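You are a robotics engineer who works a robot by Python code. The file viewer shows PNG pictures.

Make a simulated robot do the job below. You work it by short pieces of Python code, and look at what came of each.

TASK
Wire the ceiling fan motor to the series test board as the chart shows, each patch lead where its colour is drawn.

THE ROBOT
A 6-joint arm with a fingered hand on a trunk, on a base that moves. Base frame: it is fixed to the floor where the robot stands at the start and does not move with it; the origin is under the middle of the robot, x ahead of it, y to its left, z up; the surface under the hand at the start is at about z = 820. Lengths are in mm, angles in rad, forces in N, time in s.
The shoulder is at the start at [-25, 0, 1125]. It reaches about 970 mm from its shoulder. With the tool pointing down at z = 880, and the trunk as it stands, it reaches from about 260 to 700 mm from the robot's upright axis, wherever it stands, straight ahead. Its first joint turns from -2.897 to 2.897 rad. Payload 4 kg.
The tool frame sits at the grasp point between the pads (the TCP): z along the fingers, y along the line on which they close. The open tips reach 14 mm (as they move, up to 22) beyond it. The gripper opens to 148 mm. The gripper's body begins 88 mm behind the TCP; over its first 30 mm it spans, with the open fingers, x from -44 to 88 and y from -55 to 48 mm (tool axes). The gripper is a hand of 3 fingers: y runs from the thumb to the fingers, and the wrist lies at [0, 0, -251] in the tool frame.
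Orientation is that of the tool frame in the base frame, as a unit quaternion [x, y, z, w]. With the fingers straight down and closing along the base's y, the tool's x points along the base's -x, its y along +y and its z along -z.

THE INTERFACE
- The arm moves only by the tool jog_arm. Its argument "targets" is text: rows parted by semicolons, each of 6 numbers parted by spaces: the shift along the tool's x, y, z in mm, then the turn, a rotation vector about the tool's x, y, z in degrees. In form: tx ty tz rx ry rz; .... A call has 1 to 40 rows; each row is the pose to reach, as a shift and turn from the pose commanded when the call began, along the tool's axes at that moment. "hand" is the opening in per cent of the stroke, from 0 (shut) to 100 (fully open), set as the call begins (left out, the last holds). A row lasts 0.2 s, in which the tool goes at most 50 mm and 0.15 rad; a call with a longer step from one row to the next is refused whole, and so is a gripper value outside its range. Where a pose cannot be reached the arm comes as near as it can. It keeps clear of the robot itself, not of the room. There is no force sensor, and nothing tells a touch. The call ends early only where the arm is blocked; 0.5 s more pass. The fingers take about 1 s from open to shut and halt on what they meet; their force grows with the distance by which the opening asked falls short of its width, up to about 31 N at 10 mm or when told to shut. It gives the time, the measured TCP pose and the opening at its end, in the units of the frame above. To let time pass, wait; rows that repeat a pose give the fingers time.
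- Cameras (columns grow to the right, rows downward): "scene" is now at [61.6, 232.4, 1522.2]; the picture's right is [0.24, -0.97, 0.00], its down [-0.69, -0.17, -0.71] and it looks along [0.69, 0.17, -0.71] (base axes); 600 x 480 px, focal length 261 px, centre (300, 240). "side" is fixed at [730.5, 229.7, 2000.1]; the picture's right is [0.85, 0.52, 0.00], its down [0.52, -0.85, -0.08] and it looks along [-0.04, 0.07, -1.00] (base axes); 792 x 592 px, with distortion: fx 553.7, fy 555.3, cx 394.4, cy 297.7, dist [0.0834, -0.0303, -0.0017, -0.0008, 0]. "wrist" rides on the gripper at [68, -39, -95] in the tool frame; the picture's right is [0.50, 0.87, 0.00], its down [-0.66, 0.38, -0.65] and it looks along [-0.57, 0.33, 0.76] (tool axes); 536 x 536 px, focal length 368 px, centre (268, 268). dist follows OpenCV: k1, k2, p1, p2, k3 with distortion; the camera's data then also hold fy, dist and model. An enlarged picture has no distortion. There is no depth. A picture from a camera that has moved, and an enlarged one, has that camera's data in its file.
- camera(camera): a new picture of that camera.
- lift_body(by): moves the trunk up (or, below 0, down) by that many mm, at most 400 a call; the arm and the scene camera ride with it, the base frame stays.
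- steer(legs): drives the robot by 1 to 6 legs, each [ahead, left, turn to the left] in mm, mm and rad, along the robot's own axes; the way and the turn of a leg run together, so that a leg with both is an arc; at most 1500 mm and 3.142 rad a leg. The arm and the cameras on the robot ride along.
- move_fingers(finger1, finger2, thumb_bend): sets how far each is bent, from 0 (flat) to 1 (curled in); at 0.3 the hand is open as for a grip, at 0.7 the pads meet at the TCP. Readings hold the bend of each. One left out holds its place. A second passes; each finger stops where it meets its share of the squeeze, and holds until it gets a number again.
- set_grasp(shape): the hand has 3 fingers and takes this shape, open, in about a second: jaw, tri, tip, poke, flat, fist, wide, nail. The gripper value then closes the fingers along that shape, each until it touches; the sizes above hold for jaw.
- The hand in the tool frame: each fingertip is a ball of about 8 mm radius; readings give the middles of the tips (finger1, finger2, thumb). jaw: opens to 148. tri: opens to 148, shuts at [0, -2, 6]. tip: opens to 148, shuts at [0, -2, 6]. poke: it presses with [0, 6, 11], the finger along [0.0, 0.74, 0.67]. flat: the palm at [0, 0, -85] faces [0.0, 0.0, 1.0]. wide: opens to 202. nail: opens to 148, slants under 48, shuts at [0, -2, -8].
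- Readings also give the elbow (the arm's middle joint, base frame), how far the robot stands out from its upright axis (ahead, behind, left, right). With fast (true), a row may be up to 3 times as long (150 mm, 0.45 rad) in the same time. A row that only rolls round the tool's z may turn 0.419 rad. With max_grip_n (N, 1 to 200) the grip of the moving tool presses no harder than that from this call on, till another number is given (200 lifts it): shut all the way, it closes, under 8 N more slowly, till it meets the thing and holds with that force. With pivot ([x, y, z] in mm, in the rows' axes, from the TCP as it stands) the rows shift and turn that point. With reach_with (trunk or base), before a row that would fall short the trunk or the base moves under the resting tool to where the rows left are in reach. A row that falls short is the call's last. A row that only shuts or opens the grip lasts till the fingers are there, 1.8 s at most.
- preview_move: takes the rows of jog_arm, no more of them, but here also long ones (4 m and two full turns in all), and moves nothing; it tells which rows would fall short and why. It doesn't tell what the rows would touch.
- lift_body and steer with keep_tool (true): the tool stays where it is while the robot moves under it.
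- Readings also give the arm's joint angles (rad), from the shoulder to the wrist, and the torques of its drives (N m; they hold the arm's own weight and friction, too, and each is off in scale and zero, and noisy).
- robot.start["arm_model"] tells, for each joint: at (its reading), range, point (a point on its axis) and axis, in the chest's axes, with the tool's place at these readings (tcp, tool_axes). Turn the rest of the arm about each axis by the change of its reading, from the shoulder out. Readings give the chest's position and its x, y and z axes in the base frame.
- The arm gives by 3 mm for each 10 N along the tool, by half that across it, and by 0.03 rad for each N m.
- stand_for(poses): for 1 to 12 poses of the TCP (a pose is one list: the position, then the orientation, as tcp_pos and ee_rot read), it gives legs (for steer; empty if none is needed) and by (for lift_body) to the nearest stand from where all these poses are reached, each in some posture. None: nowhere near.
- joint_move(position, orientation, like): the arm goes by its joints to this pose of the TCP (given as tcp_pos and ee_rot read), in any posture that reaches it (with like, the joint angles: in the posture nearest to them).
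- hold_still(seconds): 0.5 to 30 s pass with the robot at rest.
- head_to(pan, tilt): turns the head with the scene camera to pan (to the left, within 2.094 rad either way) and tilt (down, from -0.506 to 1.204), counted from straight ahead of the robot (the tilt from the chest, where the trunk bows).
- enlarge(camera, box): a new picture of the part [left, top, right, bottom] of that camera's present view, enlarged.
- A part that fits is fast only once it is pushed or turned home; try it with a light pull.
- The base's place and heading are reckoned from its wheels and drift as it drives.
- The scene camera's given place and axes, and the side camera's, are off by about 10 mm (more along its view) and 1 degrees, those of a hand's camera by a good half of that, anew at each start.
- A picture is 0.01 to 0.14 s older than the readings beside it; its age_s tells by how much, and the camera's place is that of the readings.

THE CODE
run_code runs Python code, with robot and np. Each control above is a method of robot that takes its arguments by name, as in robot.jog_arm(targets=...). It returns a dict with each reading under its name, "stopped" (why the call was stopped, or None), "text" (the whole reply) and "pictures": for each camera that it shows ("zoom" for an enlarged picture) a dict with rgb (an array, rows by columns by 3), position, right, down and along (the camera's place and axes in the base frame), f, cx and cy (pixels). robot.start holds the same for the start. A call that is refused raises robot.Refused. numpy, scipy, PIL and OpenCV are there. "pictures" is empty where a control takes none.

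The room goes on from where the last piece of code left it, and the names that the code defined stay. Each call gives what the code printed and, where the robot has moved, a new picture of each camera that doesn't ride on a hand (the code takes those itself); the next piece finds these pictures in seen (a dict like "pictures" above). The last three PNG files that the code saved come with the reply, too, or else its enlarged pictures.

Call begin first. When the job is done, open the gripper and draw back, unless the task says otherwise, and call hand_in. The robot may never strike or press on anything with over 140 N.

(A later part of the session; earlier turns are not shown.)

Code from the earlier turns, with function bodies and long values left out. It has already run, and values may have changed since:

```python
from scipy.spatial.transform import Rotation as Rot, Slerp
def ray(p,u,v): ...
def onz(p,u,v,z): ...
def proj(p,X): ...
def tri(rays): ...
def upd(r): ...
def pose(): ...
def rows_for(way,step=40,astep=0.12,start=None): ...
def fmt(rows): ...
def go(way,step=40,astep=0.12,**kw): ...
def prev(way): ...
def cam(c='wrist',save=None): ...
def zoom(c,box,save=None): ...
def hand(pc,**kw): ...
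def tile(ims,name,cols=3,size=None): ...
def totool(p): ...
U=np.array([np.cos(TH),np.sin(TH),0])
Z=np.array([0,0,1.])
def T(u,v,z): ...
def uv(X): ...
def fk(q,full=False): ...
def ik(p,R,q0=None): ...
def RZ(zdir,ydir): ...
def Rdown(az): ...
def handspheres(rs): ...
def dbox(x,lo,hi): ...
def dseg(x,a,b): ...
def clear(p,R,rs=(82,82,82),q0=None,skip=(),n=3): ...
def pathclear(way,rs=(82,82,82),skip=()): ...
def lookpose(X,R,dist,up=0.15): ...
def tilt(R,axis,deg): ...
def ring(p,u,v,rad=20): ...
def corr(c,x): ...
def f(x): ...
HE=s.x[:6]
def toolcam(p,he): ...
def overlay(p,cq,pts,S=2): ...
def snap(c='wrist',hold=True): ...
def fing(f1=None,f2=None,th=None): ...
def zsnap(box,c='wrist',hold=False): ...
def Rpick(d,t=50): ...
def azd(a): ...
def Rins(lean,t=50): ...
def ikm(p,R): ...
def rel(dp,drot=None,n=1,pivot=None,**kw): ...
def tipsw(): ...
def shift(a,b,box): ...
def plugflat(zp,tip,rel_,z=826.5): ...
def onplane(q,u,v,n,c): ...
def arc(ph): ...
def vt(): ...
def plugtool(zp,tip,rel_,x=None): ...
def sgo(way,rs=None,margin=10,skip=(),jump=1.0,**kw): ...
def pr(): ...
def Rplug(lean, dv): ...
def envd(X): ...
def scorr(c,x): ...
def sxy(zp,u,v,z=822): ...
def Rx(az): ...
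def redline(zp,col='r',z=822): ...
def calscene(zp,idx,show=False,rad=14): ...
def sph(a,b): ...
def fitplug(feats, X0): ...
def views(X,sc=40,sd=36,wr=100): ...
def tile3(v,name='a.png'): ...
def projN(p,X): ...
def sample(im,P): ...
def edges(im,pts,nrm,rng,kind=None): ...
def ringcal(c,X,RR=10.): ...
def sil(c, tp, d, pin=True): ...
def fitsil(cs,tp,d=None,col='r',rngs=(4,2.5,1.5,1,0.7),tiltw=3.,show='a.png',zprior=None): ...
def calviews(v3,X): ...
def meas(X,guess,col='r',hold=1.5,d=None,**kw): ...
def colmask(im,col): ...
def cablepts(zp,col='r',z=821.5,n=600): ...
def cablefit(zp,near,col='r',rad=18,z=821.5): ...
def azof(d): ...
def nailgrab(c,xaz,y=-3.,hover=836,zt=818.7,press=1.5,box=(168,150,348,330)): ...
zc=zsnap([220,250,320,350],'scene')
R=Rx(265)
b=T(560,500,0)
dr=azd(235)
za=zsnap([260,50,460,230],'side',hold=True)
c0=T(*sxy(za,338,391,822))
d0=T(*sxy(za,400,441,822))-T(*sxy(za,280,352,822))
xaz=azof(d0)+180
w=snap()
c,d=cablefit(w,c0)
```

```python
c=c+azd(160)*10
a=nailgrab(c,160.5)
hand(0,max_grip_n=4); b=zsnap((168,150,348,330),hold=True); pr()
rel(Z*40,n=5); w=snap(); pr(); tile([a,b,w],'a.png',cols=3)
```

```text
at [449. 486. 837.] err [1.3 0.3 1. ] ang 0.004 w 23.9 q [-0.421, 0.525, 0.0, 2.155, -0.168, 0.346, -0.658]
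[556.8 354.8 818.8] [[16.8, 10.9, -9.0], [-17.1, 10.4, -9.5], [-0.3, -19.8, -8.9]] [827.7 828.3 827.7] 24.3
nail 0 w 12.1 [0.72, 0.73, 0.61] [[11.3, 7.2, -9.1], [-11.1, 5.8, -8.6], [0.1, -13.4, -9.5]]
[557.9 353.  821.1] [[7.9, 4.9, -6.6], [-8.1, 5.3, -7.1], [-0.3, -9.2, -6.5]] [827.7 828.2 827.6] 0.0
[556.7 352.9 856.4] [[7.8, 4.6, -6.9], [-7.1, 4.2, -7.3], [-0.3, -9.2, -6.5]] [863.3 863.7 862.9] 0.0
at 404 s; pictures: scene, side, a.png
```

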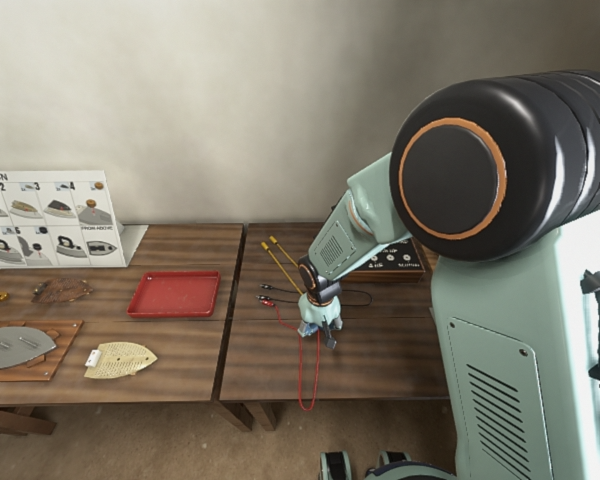

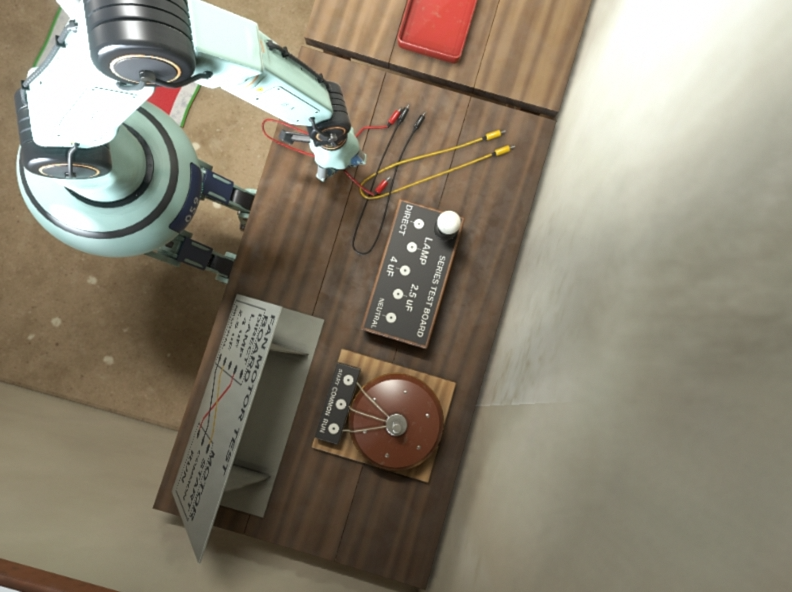

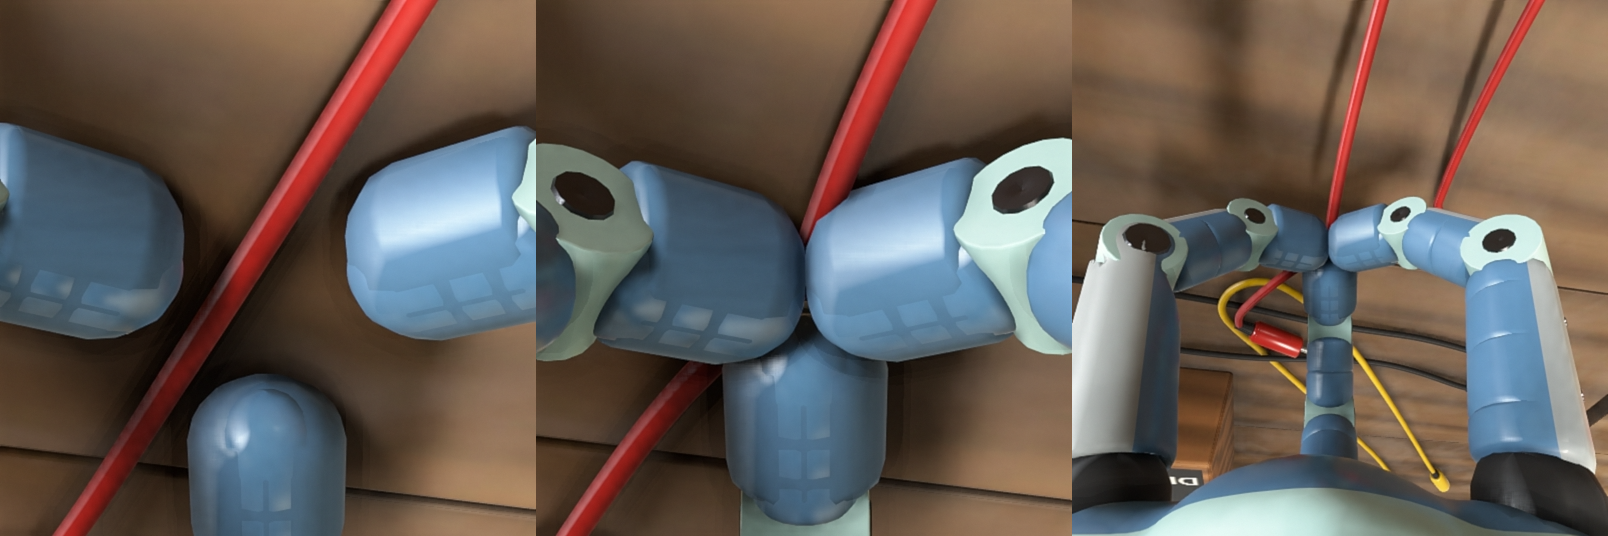

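```python
sgo([(T(552,352,925),Rx(160)),(T(530,305,925),Rx(152)),(T(505,268,900),Rx(146)),(T(500,258,826),Rx(146))],step=8,margin=-15)
hand(22); rel(Z*30,n=3)
sgo([(T(490,330,950),Rx(146)),(T(470,560,1000),Rx(180))],margin=5,step=25)
za=zsnap([250,90,450,270],'side',hold=True); tile([za],'a.png',cols=1)
```

```text
check ((-8.0, 'tip', 'table'), np.float64(0.0), np.float64(0.23), [-0.22, 0.46, 0.0, 2.43, -0.23, 0.13, -0.54])
at [417.1 378.5 824.9] err [ 0.2  0.6 -1.1] ang 0.005 w 0.0 q [-0.216, 0.463, 0.0, 2.423, -0.199, 0.129, -0.565]
nail 22 w 31.7 [0.66, 0.66, 0.54] [[20.3, 11.6, -8.0], [-20.1, 12.0, -7.1], [0.1, -24.0, -8.2]]
check ((69.1, 'tip', 'table'), np.float64(0.0), np.float64(0.17), [-0.96, 0.33, 0.0, 1.89, -0.15, 0.85, -0.53])
at [308.8 662.5 998.7] err [-1.4  0.5 -1.3] ang 0.008 w 31.8 q [-0.956, 0.337, 0.0, 1.885, -0.145, 0.857, -0.531]
at 417 s; pictures: scene, side, a.png
```

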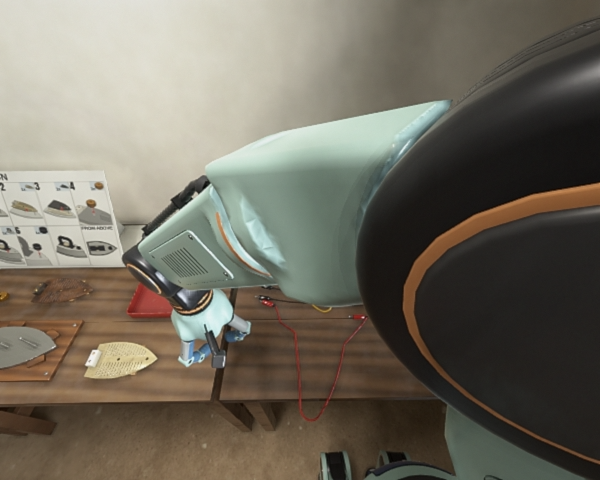

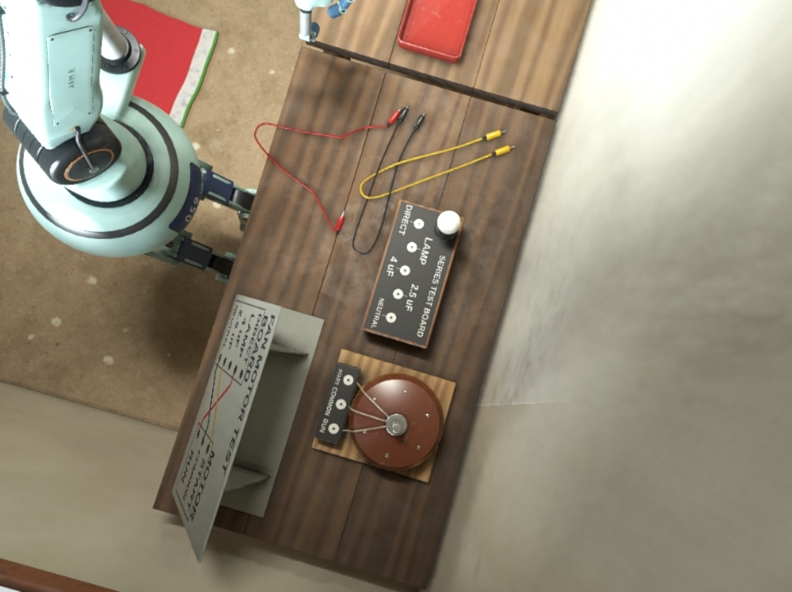

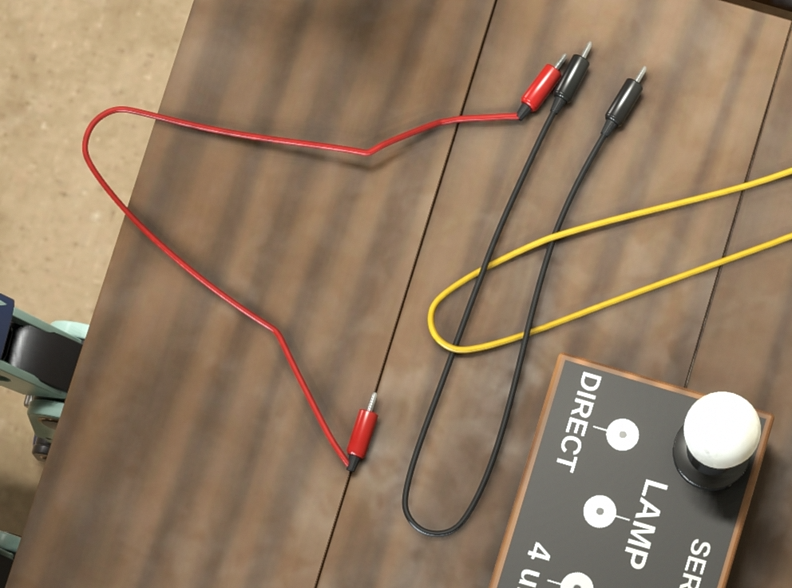

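```python
for px in [(351,468),(278,331),(374,393),(86,140)]: print(px,sxy(za,*px,824))
J=T(*sxy(za,351,468,826)); K_=T(*sxy(za,278,331,823)); d0=J-K_; d0[2]=0; d0/=np.linalg.norm(d0); print(azof(d0))
c0=J-d0*62; c0[2]=822; hand(16)
sgo([(T(520,420,980),Rx(90)),(T(550,300,940),Rx(0)),(c0+Z*60,Rx(azof(d0))),(c0+Z*30,Rx(azof(d0)))],margin=5,step=25)
w=snap(); tile([w],'a.png',cols=1)
c,d=cablefit(w,c0,z=823)
```

```text
(351, 468) [595.  214.2 824. ]
(278, 331) [522.5 287.  824. ]
(374, 393) [594.6 265.8 824. ]
(86, 140) [363.3 372.8 824. ]
-45.17676823396201
nail 16 w 24.4 [0.71, 0.71, 0.57] [[14.4, 9.1, -10.0], [-15.6, 8.9, -10.0], [-0.2, -20.9, -8.5]]
check ((18.0, 'tip', 'table'), np.float64(0.0), np.float64(0.22), [-0.19, 0.43, 0.0, 2.28, -0.08, 0.3, 2.62])
at [466.8 391.2 852.7] err [0.1 0.3 0.7] ang 0.005 w 23.3 q [-0.19, 0.433, 0.0, 2.272, -0.087, 0.311, 2.625]
cable at [550.3 256.7 823. ] az 133.4 56
at 427 s; pictures: scene, side, a.png
```

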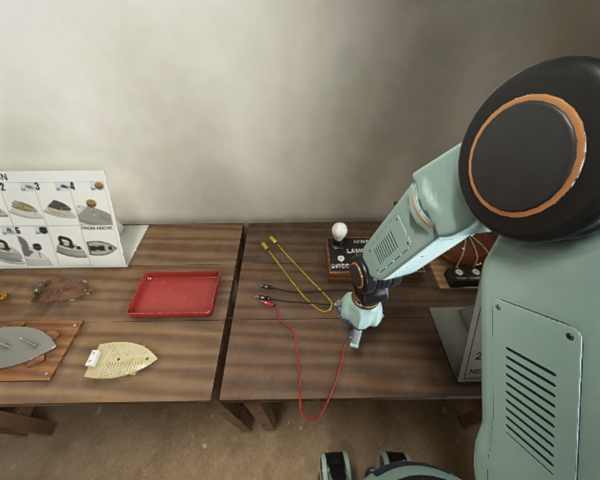

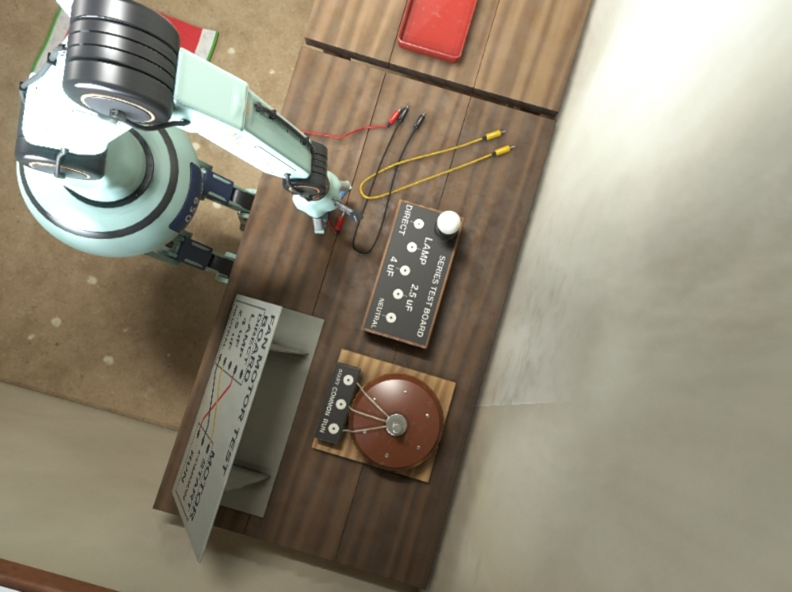

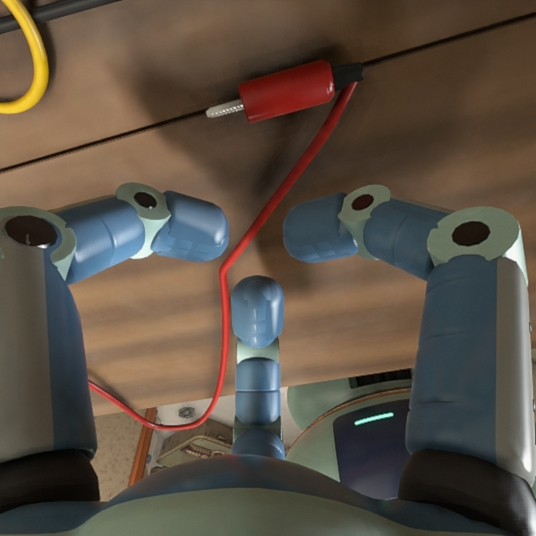

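```python
a=nailgrab(c,-46.6)
hand(0,max_grip_n=4); b=zsnap((168,150,348,330),hold=True); pr()
rel(Z*40,n=5); pr()
R=Rx(-62)
go([(T(552,250,915),Rx(-50)),(T(548,185,915),R)],step=8)
upd(robot.hold_still(seconds=1)); w=snap(); zd=zsnap([270,180,400,290],'side'); tile3([b,w,zd])
```

```text
at [465.  386.9 835.3] err [ 0.7 -0.1 -0.7] ang 0.006 w 23.3 q [-0.182, 0.475, 0.0, 2.285, -0.105, 0.25, 2.667]
[547.5 253.7 819.7] [[16.7, 10.1, -9.8], [-16.1, 10.1, -9.1], [1.0, -20.6, -7.2]] [829.5 828.7 827. ] 24.2
nail 0 w 9.7 [0.73, 0.73, 0.61] [[11.6, 5.7, -8.3], [-9.9, 5.9, -9.3], [0.7, -12.3, -8.0]]
[548.3 254.1 820.1] [[8.3, 4.6, -8.1], [-7.7, 5.3, -7.4], [-0.3, -8.9, -8.6]] [828.2 827.5 828.7] 1.3
[548.3 254.4 857.3] [[8.5, 5.2, -6.7], [-8.2, 4.9, -7.1], [0.0, -8.2, -7.6]] [864.  864.4 864.9] 0.3
at [481.8 319.2 915.3] err [-0.2 -0.5  0.3] ang 0.005 w 0.2 q [0.012, 0.244, 0.0, 2.306, 0.012, 0.457, 2.627]
at 439 s; pictures: scene, side, a.png
```

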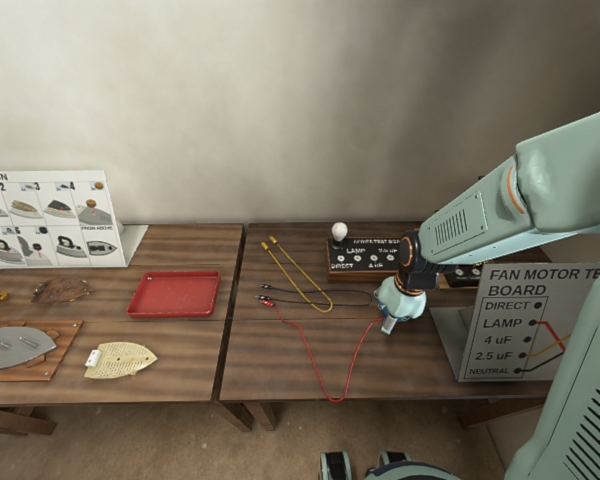

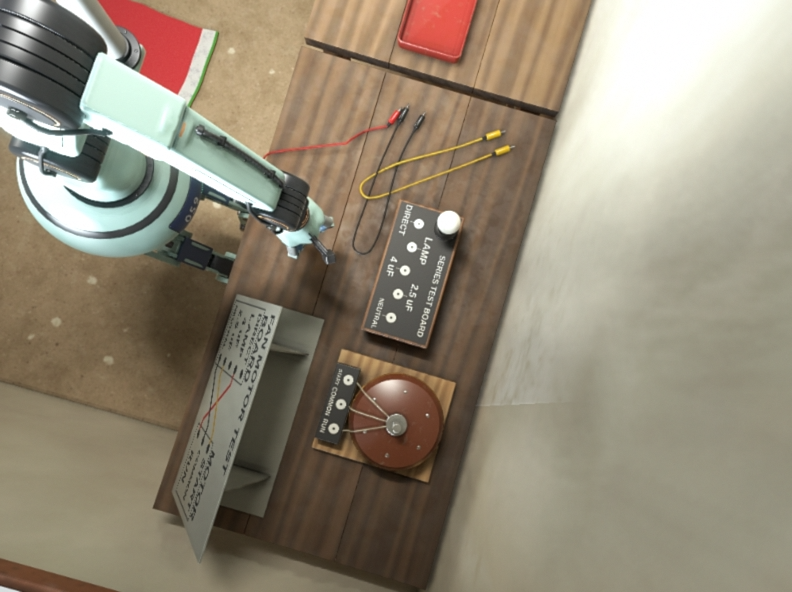

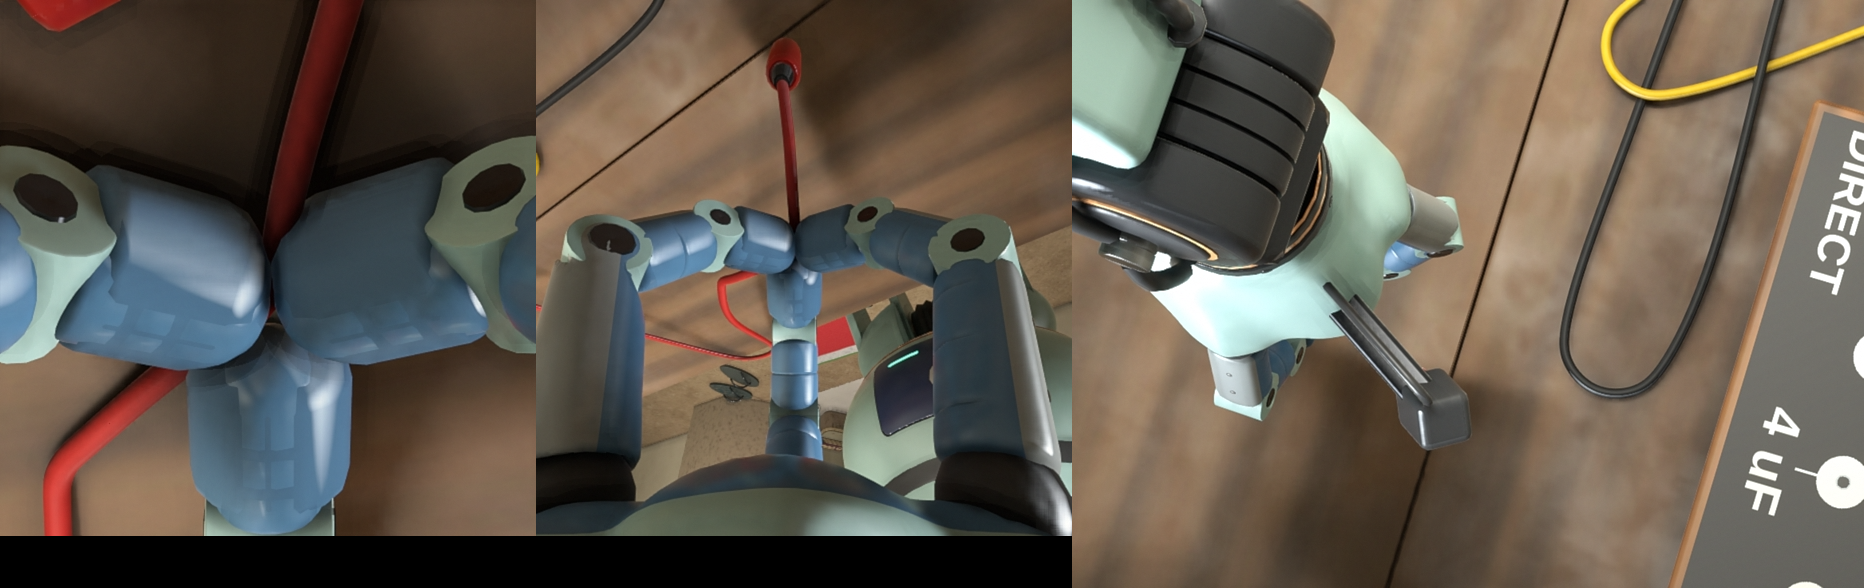

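```python
b=T(562,172,0); dr=azd(148)
go([(b+Z*910,R),(b+dr*3+Z*896,R),(b+dr*12+Z*880,R),(b+dr*32+Z*860,R),(b+dr*52+Z*840,R),(b+dr*64+Z*825,R)],step=8)
hand(22); rel(Z*35,n=4); hand(16)
go([(T(540,185,862),R)],step=15)
w=snap(); za=zsnap([168,80,368,280]); tile3([w,za])
```

```text
at [437.7 330.  825.4] err [-0.   0.5  0.4] ang 0.002 w 0.0 q [-0.052, 0.463, 0.0, 2.424, -0.042, 0.12, 2.742]
nail 22 w 31.3 [0.66, 0.66, 0.54] [[20.4, 12.3, -7.4], [-21.3, 12.6, -8.0], [0.3, -24.0, -7.9]]
nail 16 w 23.2 [0.69, 0.69, 0.57] [[17.8, 9.7, -8.2], [-16.8, 9.9, -9.4], [-0.8, -19.9, -8.0]]
at [474.  317.3 861.7] err [-0.3 -0.3 -0.3] ang 0.005 w 23.2 q [0.009, 0.382, 0.0, 2.334, -0.01, 0.293, 2.649]
at 448 s; pictures: scene, side, a.png
```

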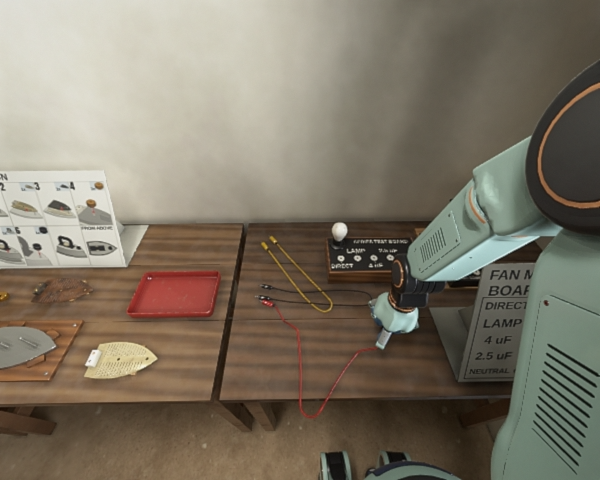

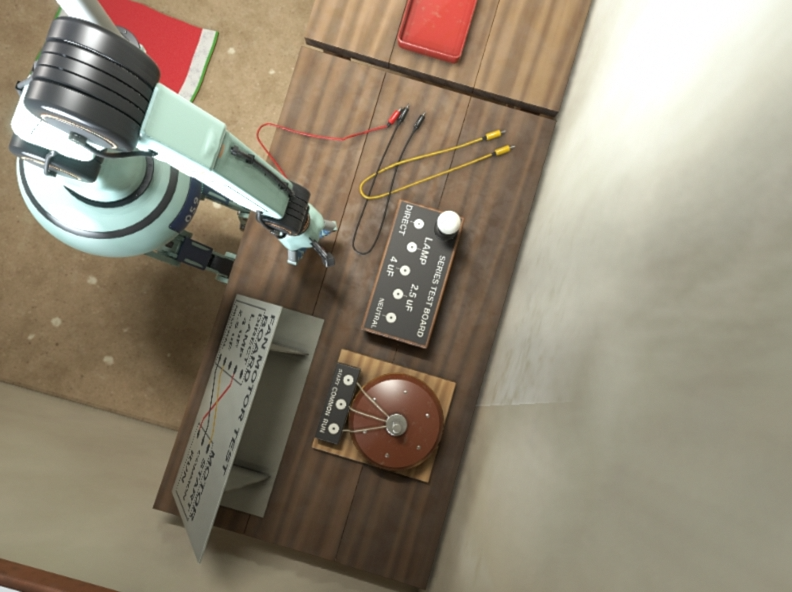

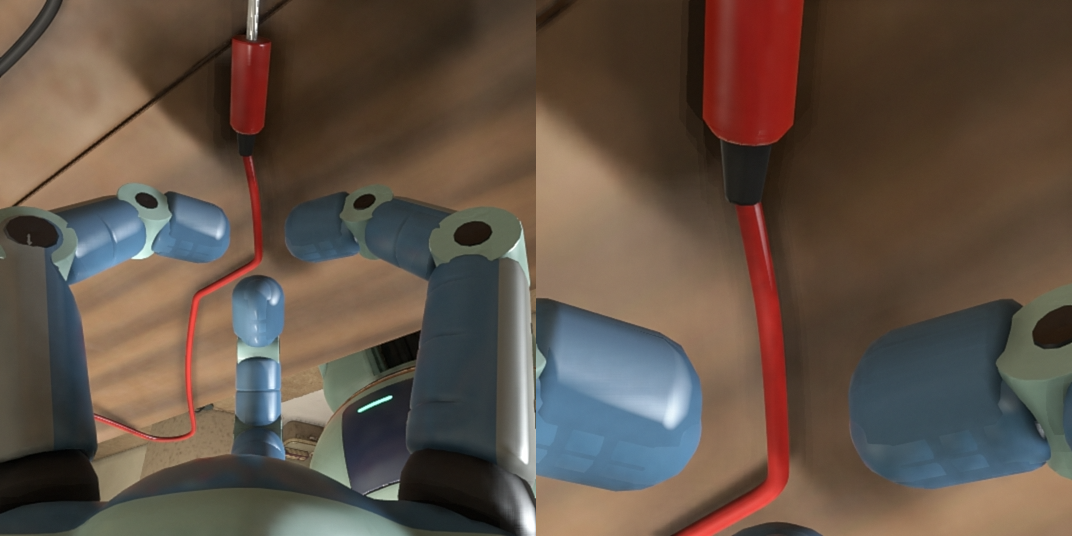

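```python
q=corr(za,HE); J=onz(q,209,205,826); Fp=onz(corr(w,HE),252,40,826); Sb=onz(q,238,340,825)
print(uv(J),azof(Fp-J),azof(J-Sb),np.linalg.norm(Fp-J))
hand(19)
xaz=-29; a=nailgrab(J-azd(xaz)*13,xaz,y=-6.5,box=(168,110,368,310))
tile([a],'a.png',cols=1)
```

```text
[560.3 180.1 826. ] -36.75378038802303 -22.638320659250407 40.78927260580812
nail 19 w 26.6 [0.68, 0.67, 0.56] [[18.3, 10.9, -7.4], [-19.8, 12.0, -8.8], [-0.1, -22.3, -7.7]]
at [482.1 313.7 836.4] err [ 1.1 -1.2  0.4] ang 0.007 w 26.8 q [0.024, 0.464, 0.0, 2.306, 0.021, 0.241, 2.033]
[545.1 179.3 818.5] [[19.2, 10.7, -8.7], [-19.4, 10.4, -9.2], [-0.3, -22.1, -9.4]] [827.2 827.7 827.9] 28.0
at 452 s; pictures: scene, side, a.png
```

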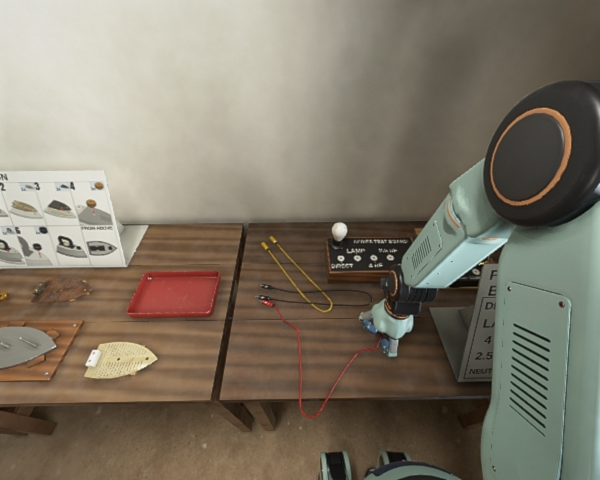

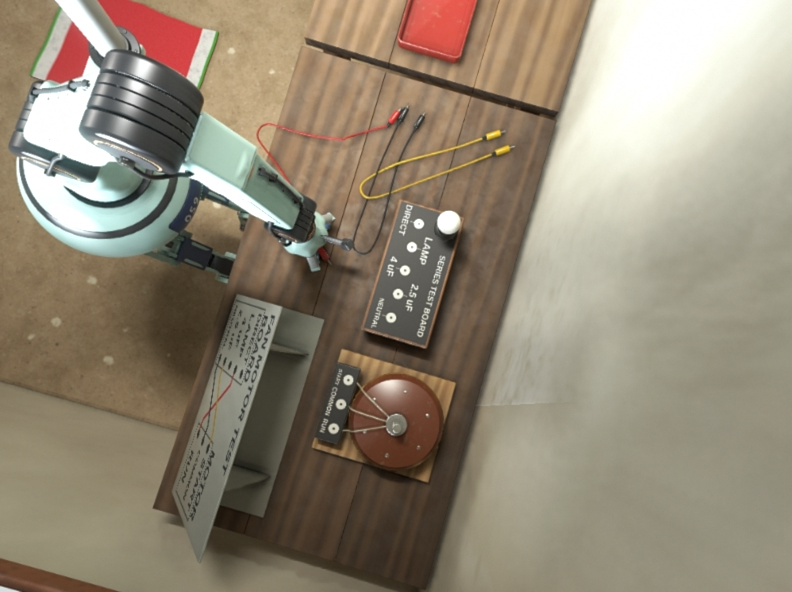

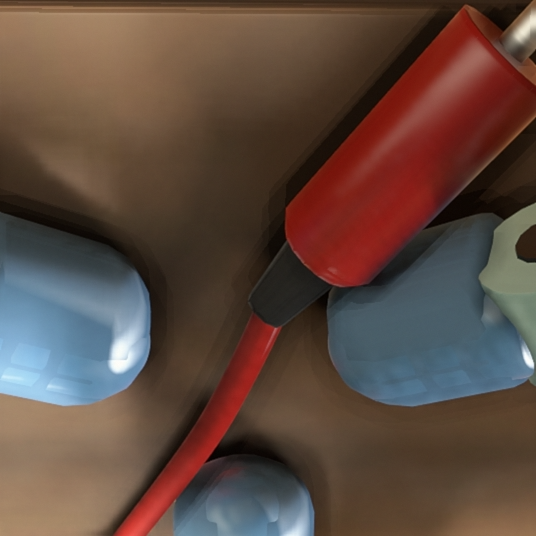

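```python
def intool(zp,px,zt):
    q=toolcam(zp,HE); return onplane(q,*px,np.array([0,0,1.]),zt)
print(intool(a,(262,315),-7.3))
BJ=(168,110,368,310)
hand(0,max_grip_n=5); b=zsnap(BJ,hold=True); pr()
R=Rx(xaz); P=pose()[0]
go([(P+Z*25+azd(xaz)*5,R),(P+Z*45+azd(xaz)*20,R),(P+Z*68+azd(xaz)*35,R)],step=7); upd(robot.hold_still(seconds=1)); c=zsnap(BJ,hold=True); pr()
zc=zsnap([360,280,440,360],'scene'); tile3([b,c,zc])
```

```text
[13.2 -4.2 -7.3]
nail 0 w 16.0 [0.72, 0.72, 0.6] [[11.8, 7.3, -8.9], [-13.0, 7.3, -9.2], [0.2, -15.2, -8.8]]
[546.6 181.9 819.5] [[8.2, 5.5, -7.0], [-8.3, 4.8, -6.6], [-0.3, -9.3, -8.0]] [826.5 826.1 827.5] 1.9
at [514.2 306.7 884.2] err [-1.2 -1.1 -3.3] ang 0.005 w 0.8 q [0.065, 0.37, 0.0, 2.213, 0.026, 0.426, 1.983]
[575.7 164.5 884. ] [[8.1, 3.8, -8.3], [-7.0, 4.8, -7.6], [-0.3, -9.3, -8.1]] [892.3 891.6 892.1] 0.8
at 459 s; pictures: scene, side, a.png
```

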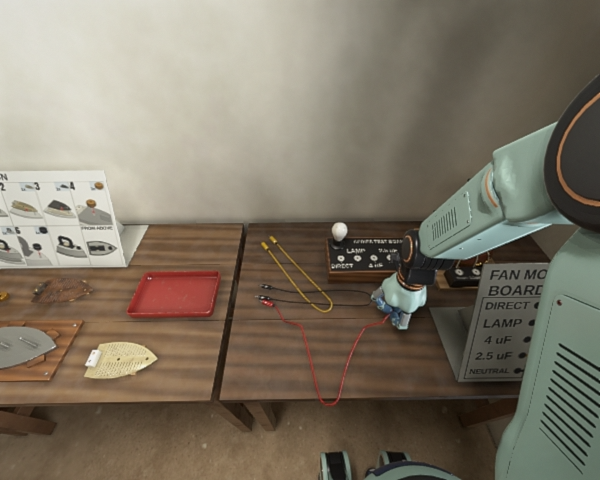

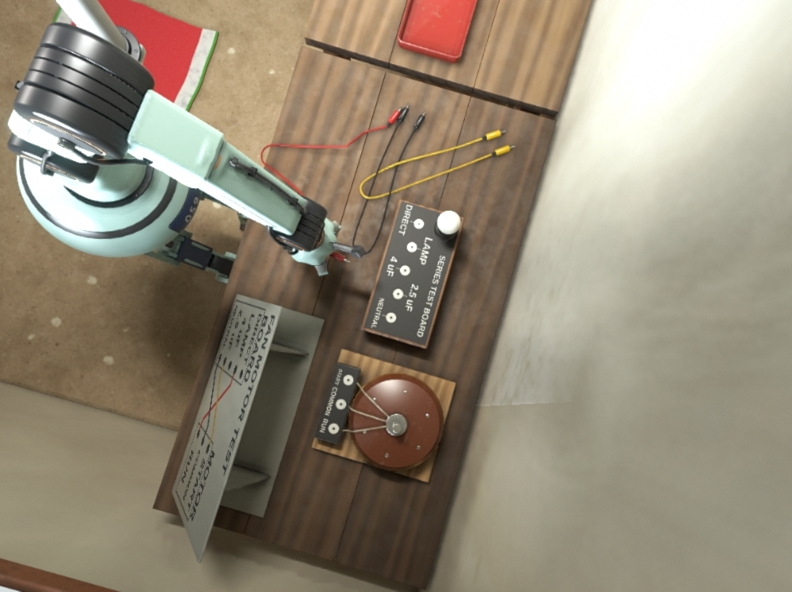

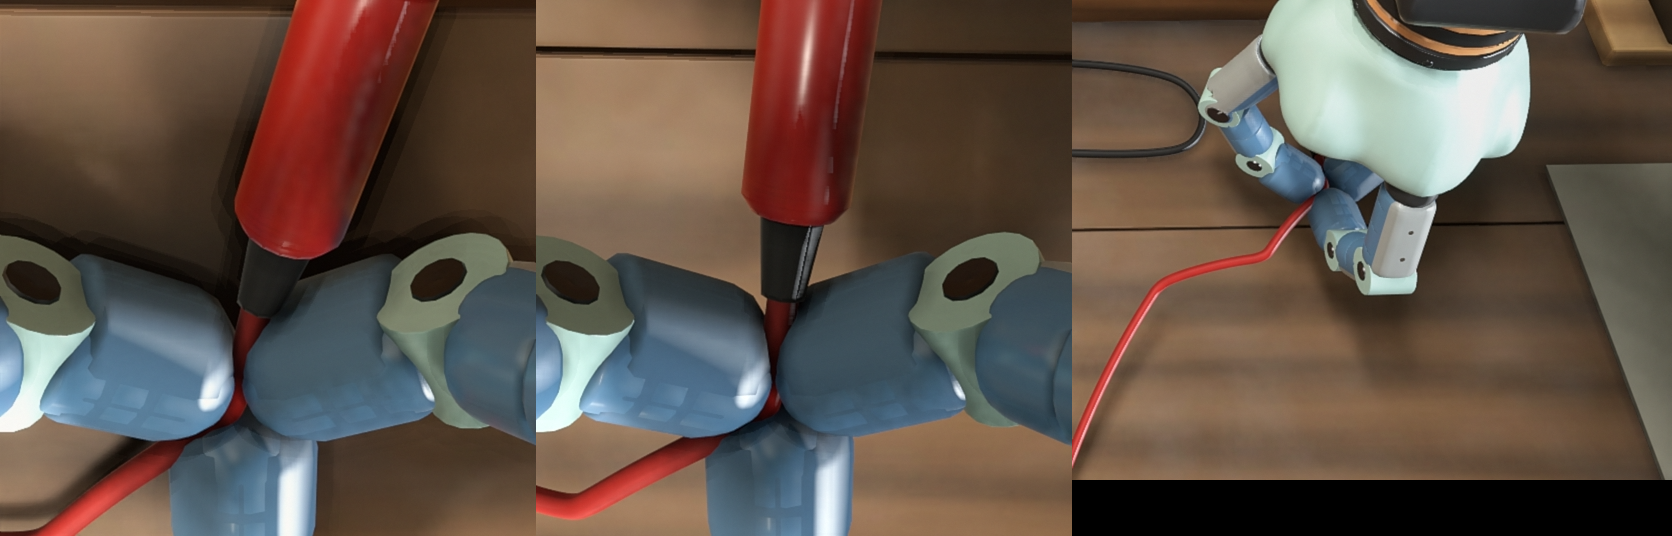

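```python
w=snap(); zd=zsnap([310,230,370,285],'side'); zw=zsnap([160,0,360,200]); tile3([w,zd,zw])
```

```text
at 459 s; pictures: scene, side, a.png
```

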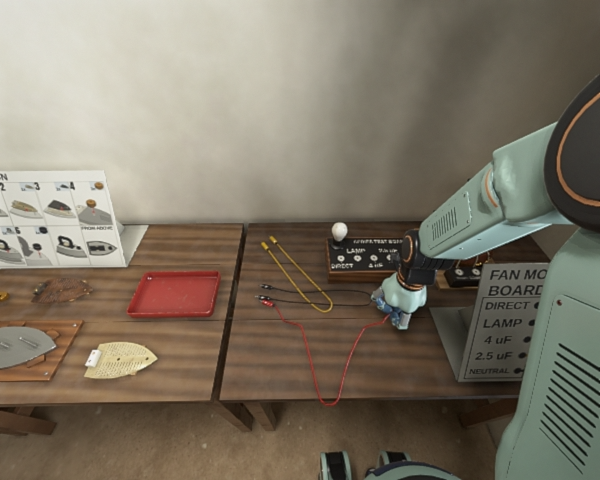

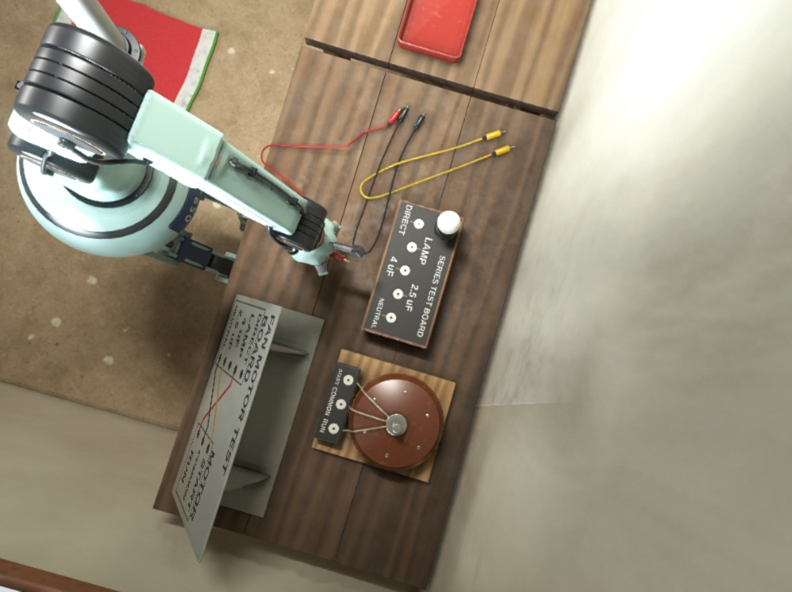

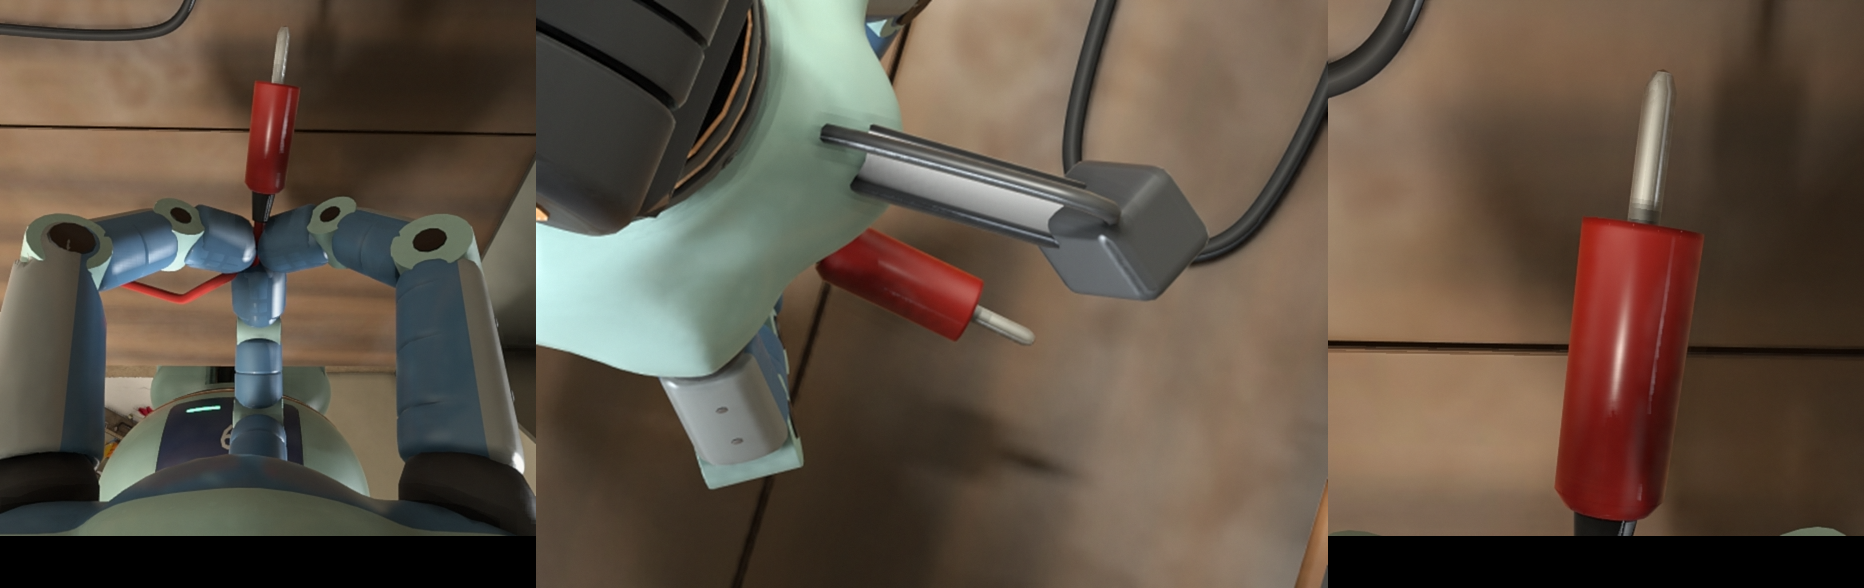

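```python
P,R=pose(); R0=Rx(xaz); pa=xaz+26
def lean(R0,az,t): return Rot.from_rotvec(np.cross(Z,azd(az))*np.radians(t))*R0
sgo([(T(580,160,925),R0),(T(600,150,925),lean(R0,pa,45))],step=10,astep=0.06,margin=8)
upd(robot.hold_still(seconds=1)); w=snap(); zc=zsnap([360,260,440,340],'scene'); pr(); tile3([w,zc])
```

```text
check ((34.4, 'cam', 'board'), np.float64(0.0), np.float64(0.36), [0.08, 0.79, 0.0, 1.44, -0.01, 1.57, 2.0])
at [541.5 299.4 926.1] err [0.2 0.2 1.1] ang 0.008 w 0.7 q [0.079, 0.787, 0.0, 1.438, -0.017, 1.566, 2.0]
[600.3 150.1 926.1] [[8.1, 3.8, -8.3], [-7.0, 4.8, -7.6], [-0.3, -9.3, -8.1]] [928.1 937.4 929.1] 0.7
at 465 s; pictures: scene, side, a.png
```

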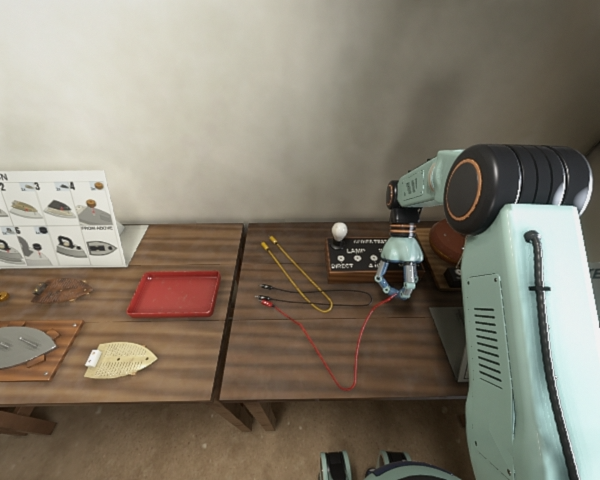

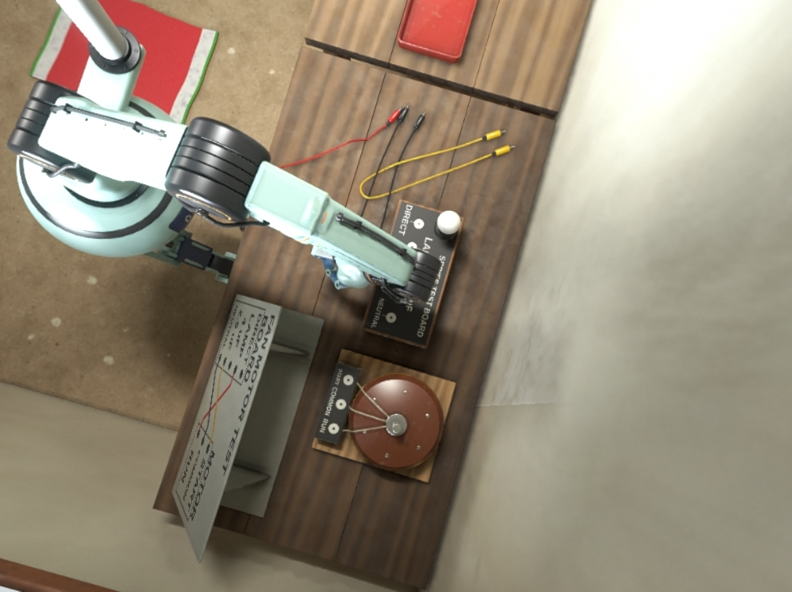

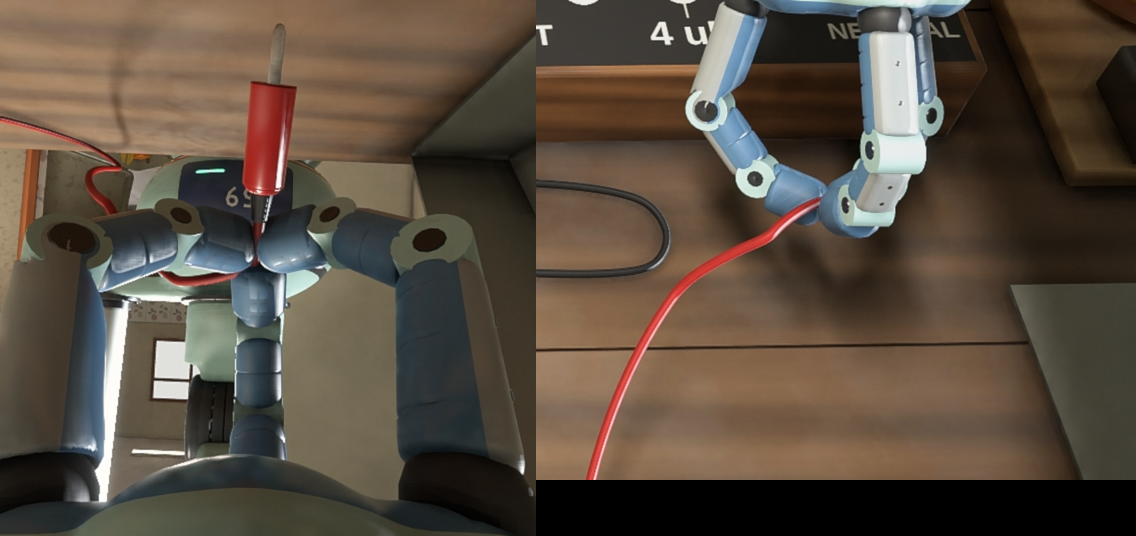

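```python
def initplug(c,tip,junc,Jz=None,far=True):
    # tool-frame camera c; junction at tool depth Jz, tip at 54 mm from it
    J=onplane(c,*junc,np.array([0,0,1.]),Jz); o,d=ray(c,*tip); b=d@(J-o); disc=b*b-(J-o)@(J-o)+54**2; t=b+(1 if far else -1)*np.sqrt(max(disc,0)); return o+t*d,J
def toolplug(zp,tip,junc,col='r',Jz=-7.5,show='a.png',guess=None):
    c=toolcam(zp,HE)
    tp,J=initplug(c,tip,junc,Jz) if guess is None else guess
    d=(tp-J)/np.linalg.norm(tp-J)
    # fit in a frame where the plug points down
    Rr=Rot.align_vectors([-Z],[d])[0]; c2=dict(c)
    for k in('position','right','down','along'): c2[k]=Rr.apply(c[k])
    t2,d2=fitsil([c2],Rr.apply(tp),col=col,tiltw=0.01,show=show,rngs=(3,2,1,0.7,0.5))
    tp=Rr.inv().apply(t2); d=Rr.inv().apply(d2); print('tool: tip',tp,'junction',tp-54*d,'droop',round(np.degrees(np.arcsin(d[2])),1),'az',round(np.degrees(np.arctan2(d[1],d[0])),1)); return tp,d
zw=zsnap([150,10,380,240]); sc=536/230
tpt,dt=toolplug(zw,((279-150)*sc,(22-10)*sc),((262-150)*sc,(222-10)*sc))
P,R=pose(); print(uv(P+R.apply(tpt)),uv(R.apply(dt))*100)
```

```text
tilt u,v [-1.4  3.2] n [48] med 0.05
tool: tip [ 61.8 -27.8   6.4] junction [13.  -6.7 -3. ] droop 10.0 az -23.4
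[643.8 145.5 874. ] [ 57.5  -7.9 -81.5]
at 465 s; pictures: a.png
```

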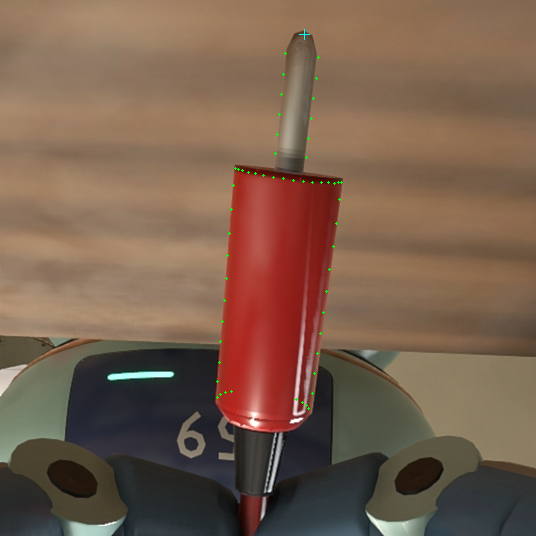

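```python
P,R=pose(); tipw=P+R.apply(tpt); rel(T(702,145.5,873)-tipw,n=6)
ims=[]; ph0=np.radians(35); cur=np.zeros(3)
for ph in [25,12,0]:
    ph=np.radians(ph); nx=T(1+54*(np.sin(ph0)-np.sin(ph)),0,54*(np.cos(ph)-np.cos(ph0))); rel(nx-cur,n=4); cur=nx
    ims.append(zsnap([150,10,410,270],hold=True)); pr()
rel(-U*30,n=6); upd(robot.hold_still(seconds=1)); ims.append(zsnap([150,10,410,270]))
tile(ims,'a.png',cols=2)
```

```text
[667.2 150.4 928.7] [[8.1, 3.8, -8.3], [-7.0, 4.8, -7.6], [-0.3, -9.3, -8.1]] [930.7 940.  931.7] 0.7
[680.4 150.3 933.7] [[8.1, 3.8, -8.3], [-7.0, 4.8, -7.6], [-0.3, -9.3, -8.1]] [935.7 945.  936.7] 0.7
[690.1 149.3 935.2] [[8.1, 3.8, -8.3], [-7.0, 4.8, -7.6], [-0.3, -9.3, -8.1]] [937.2 946.5 938.2] 0.4
at 474 s; pictures: scene, side, a.png
```

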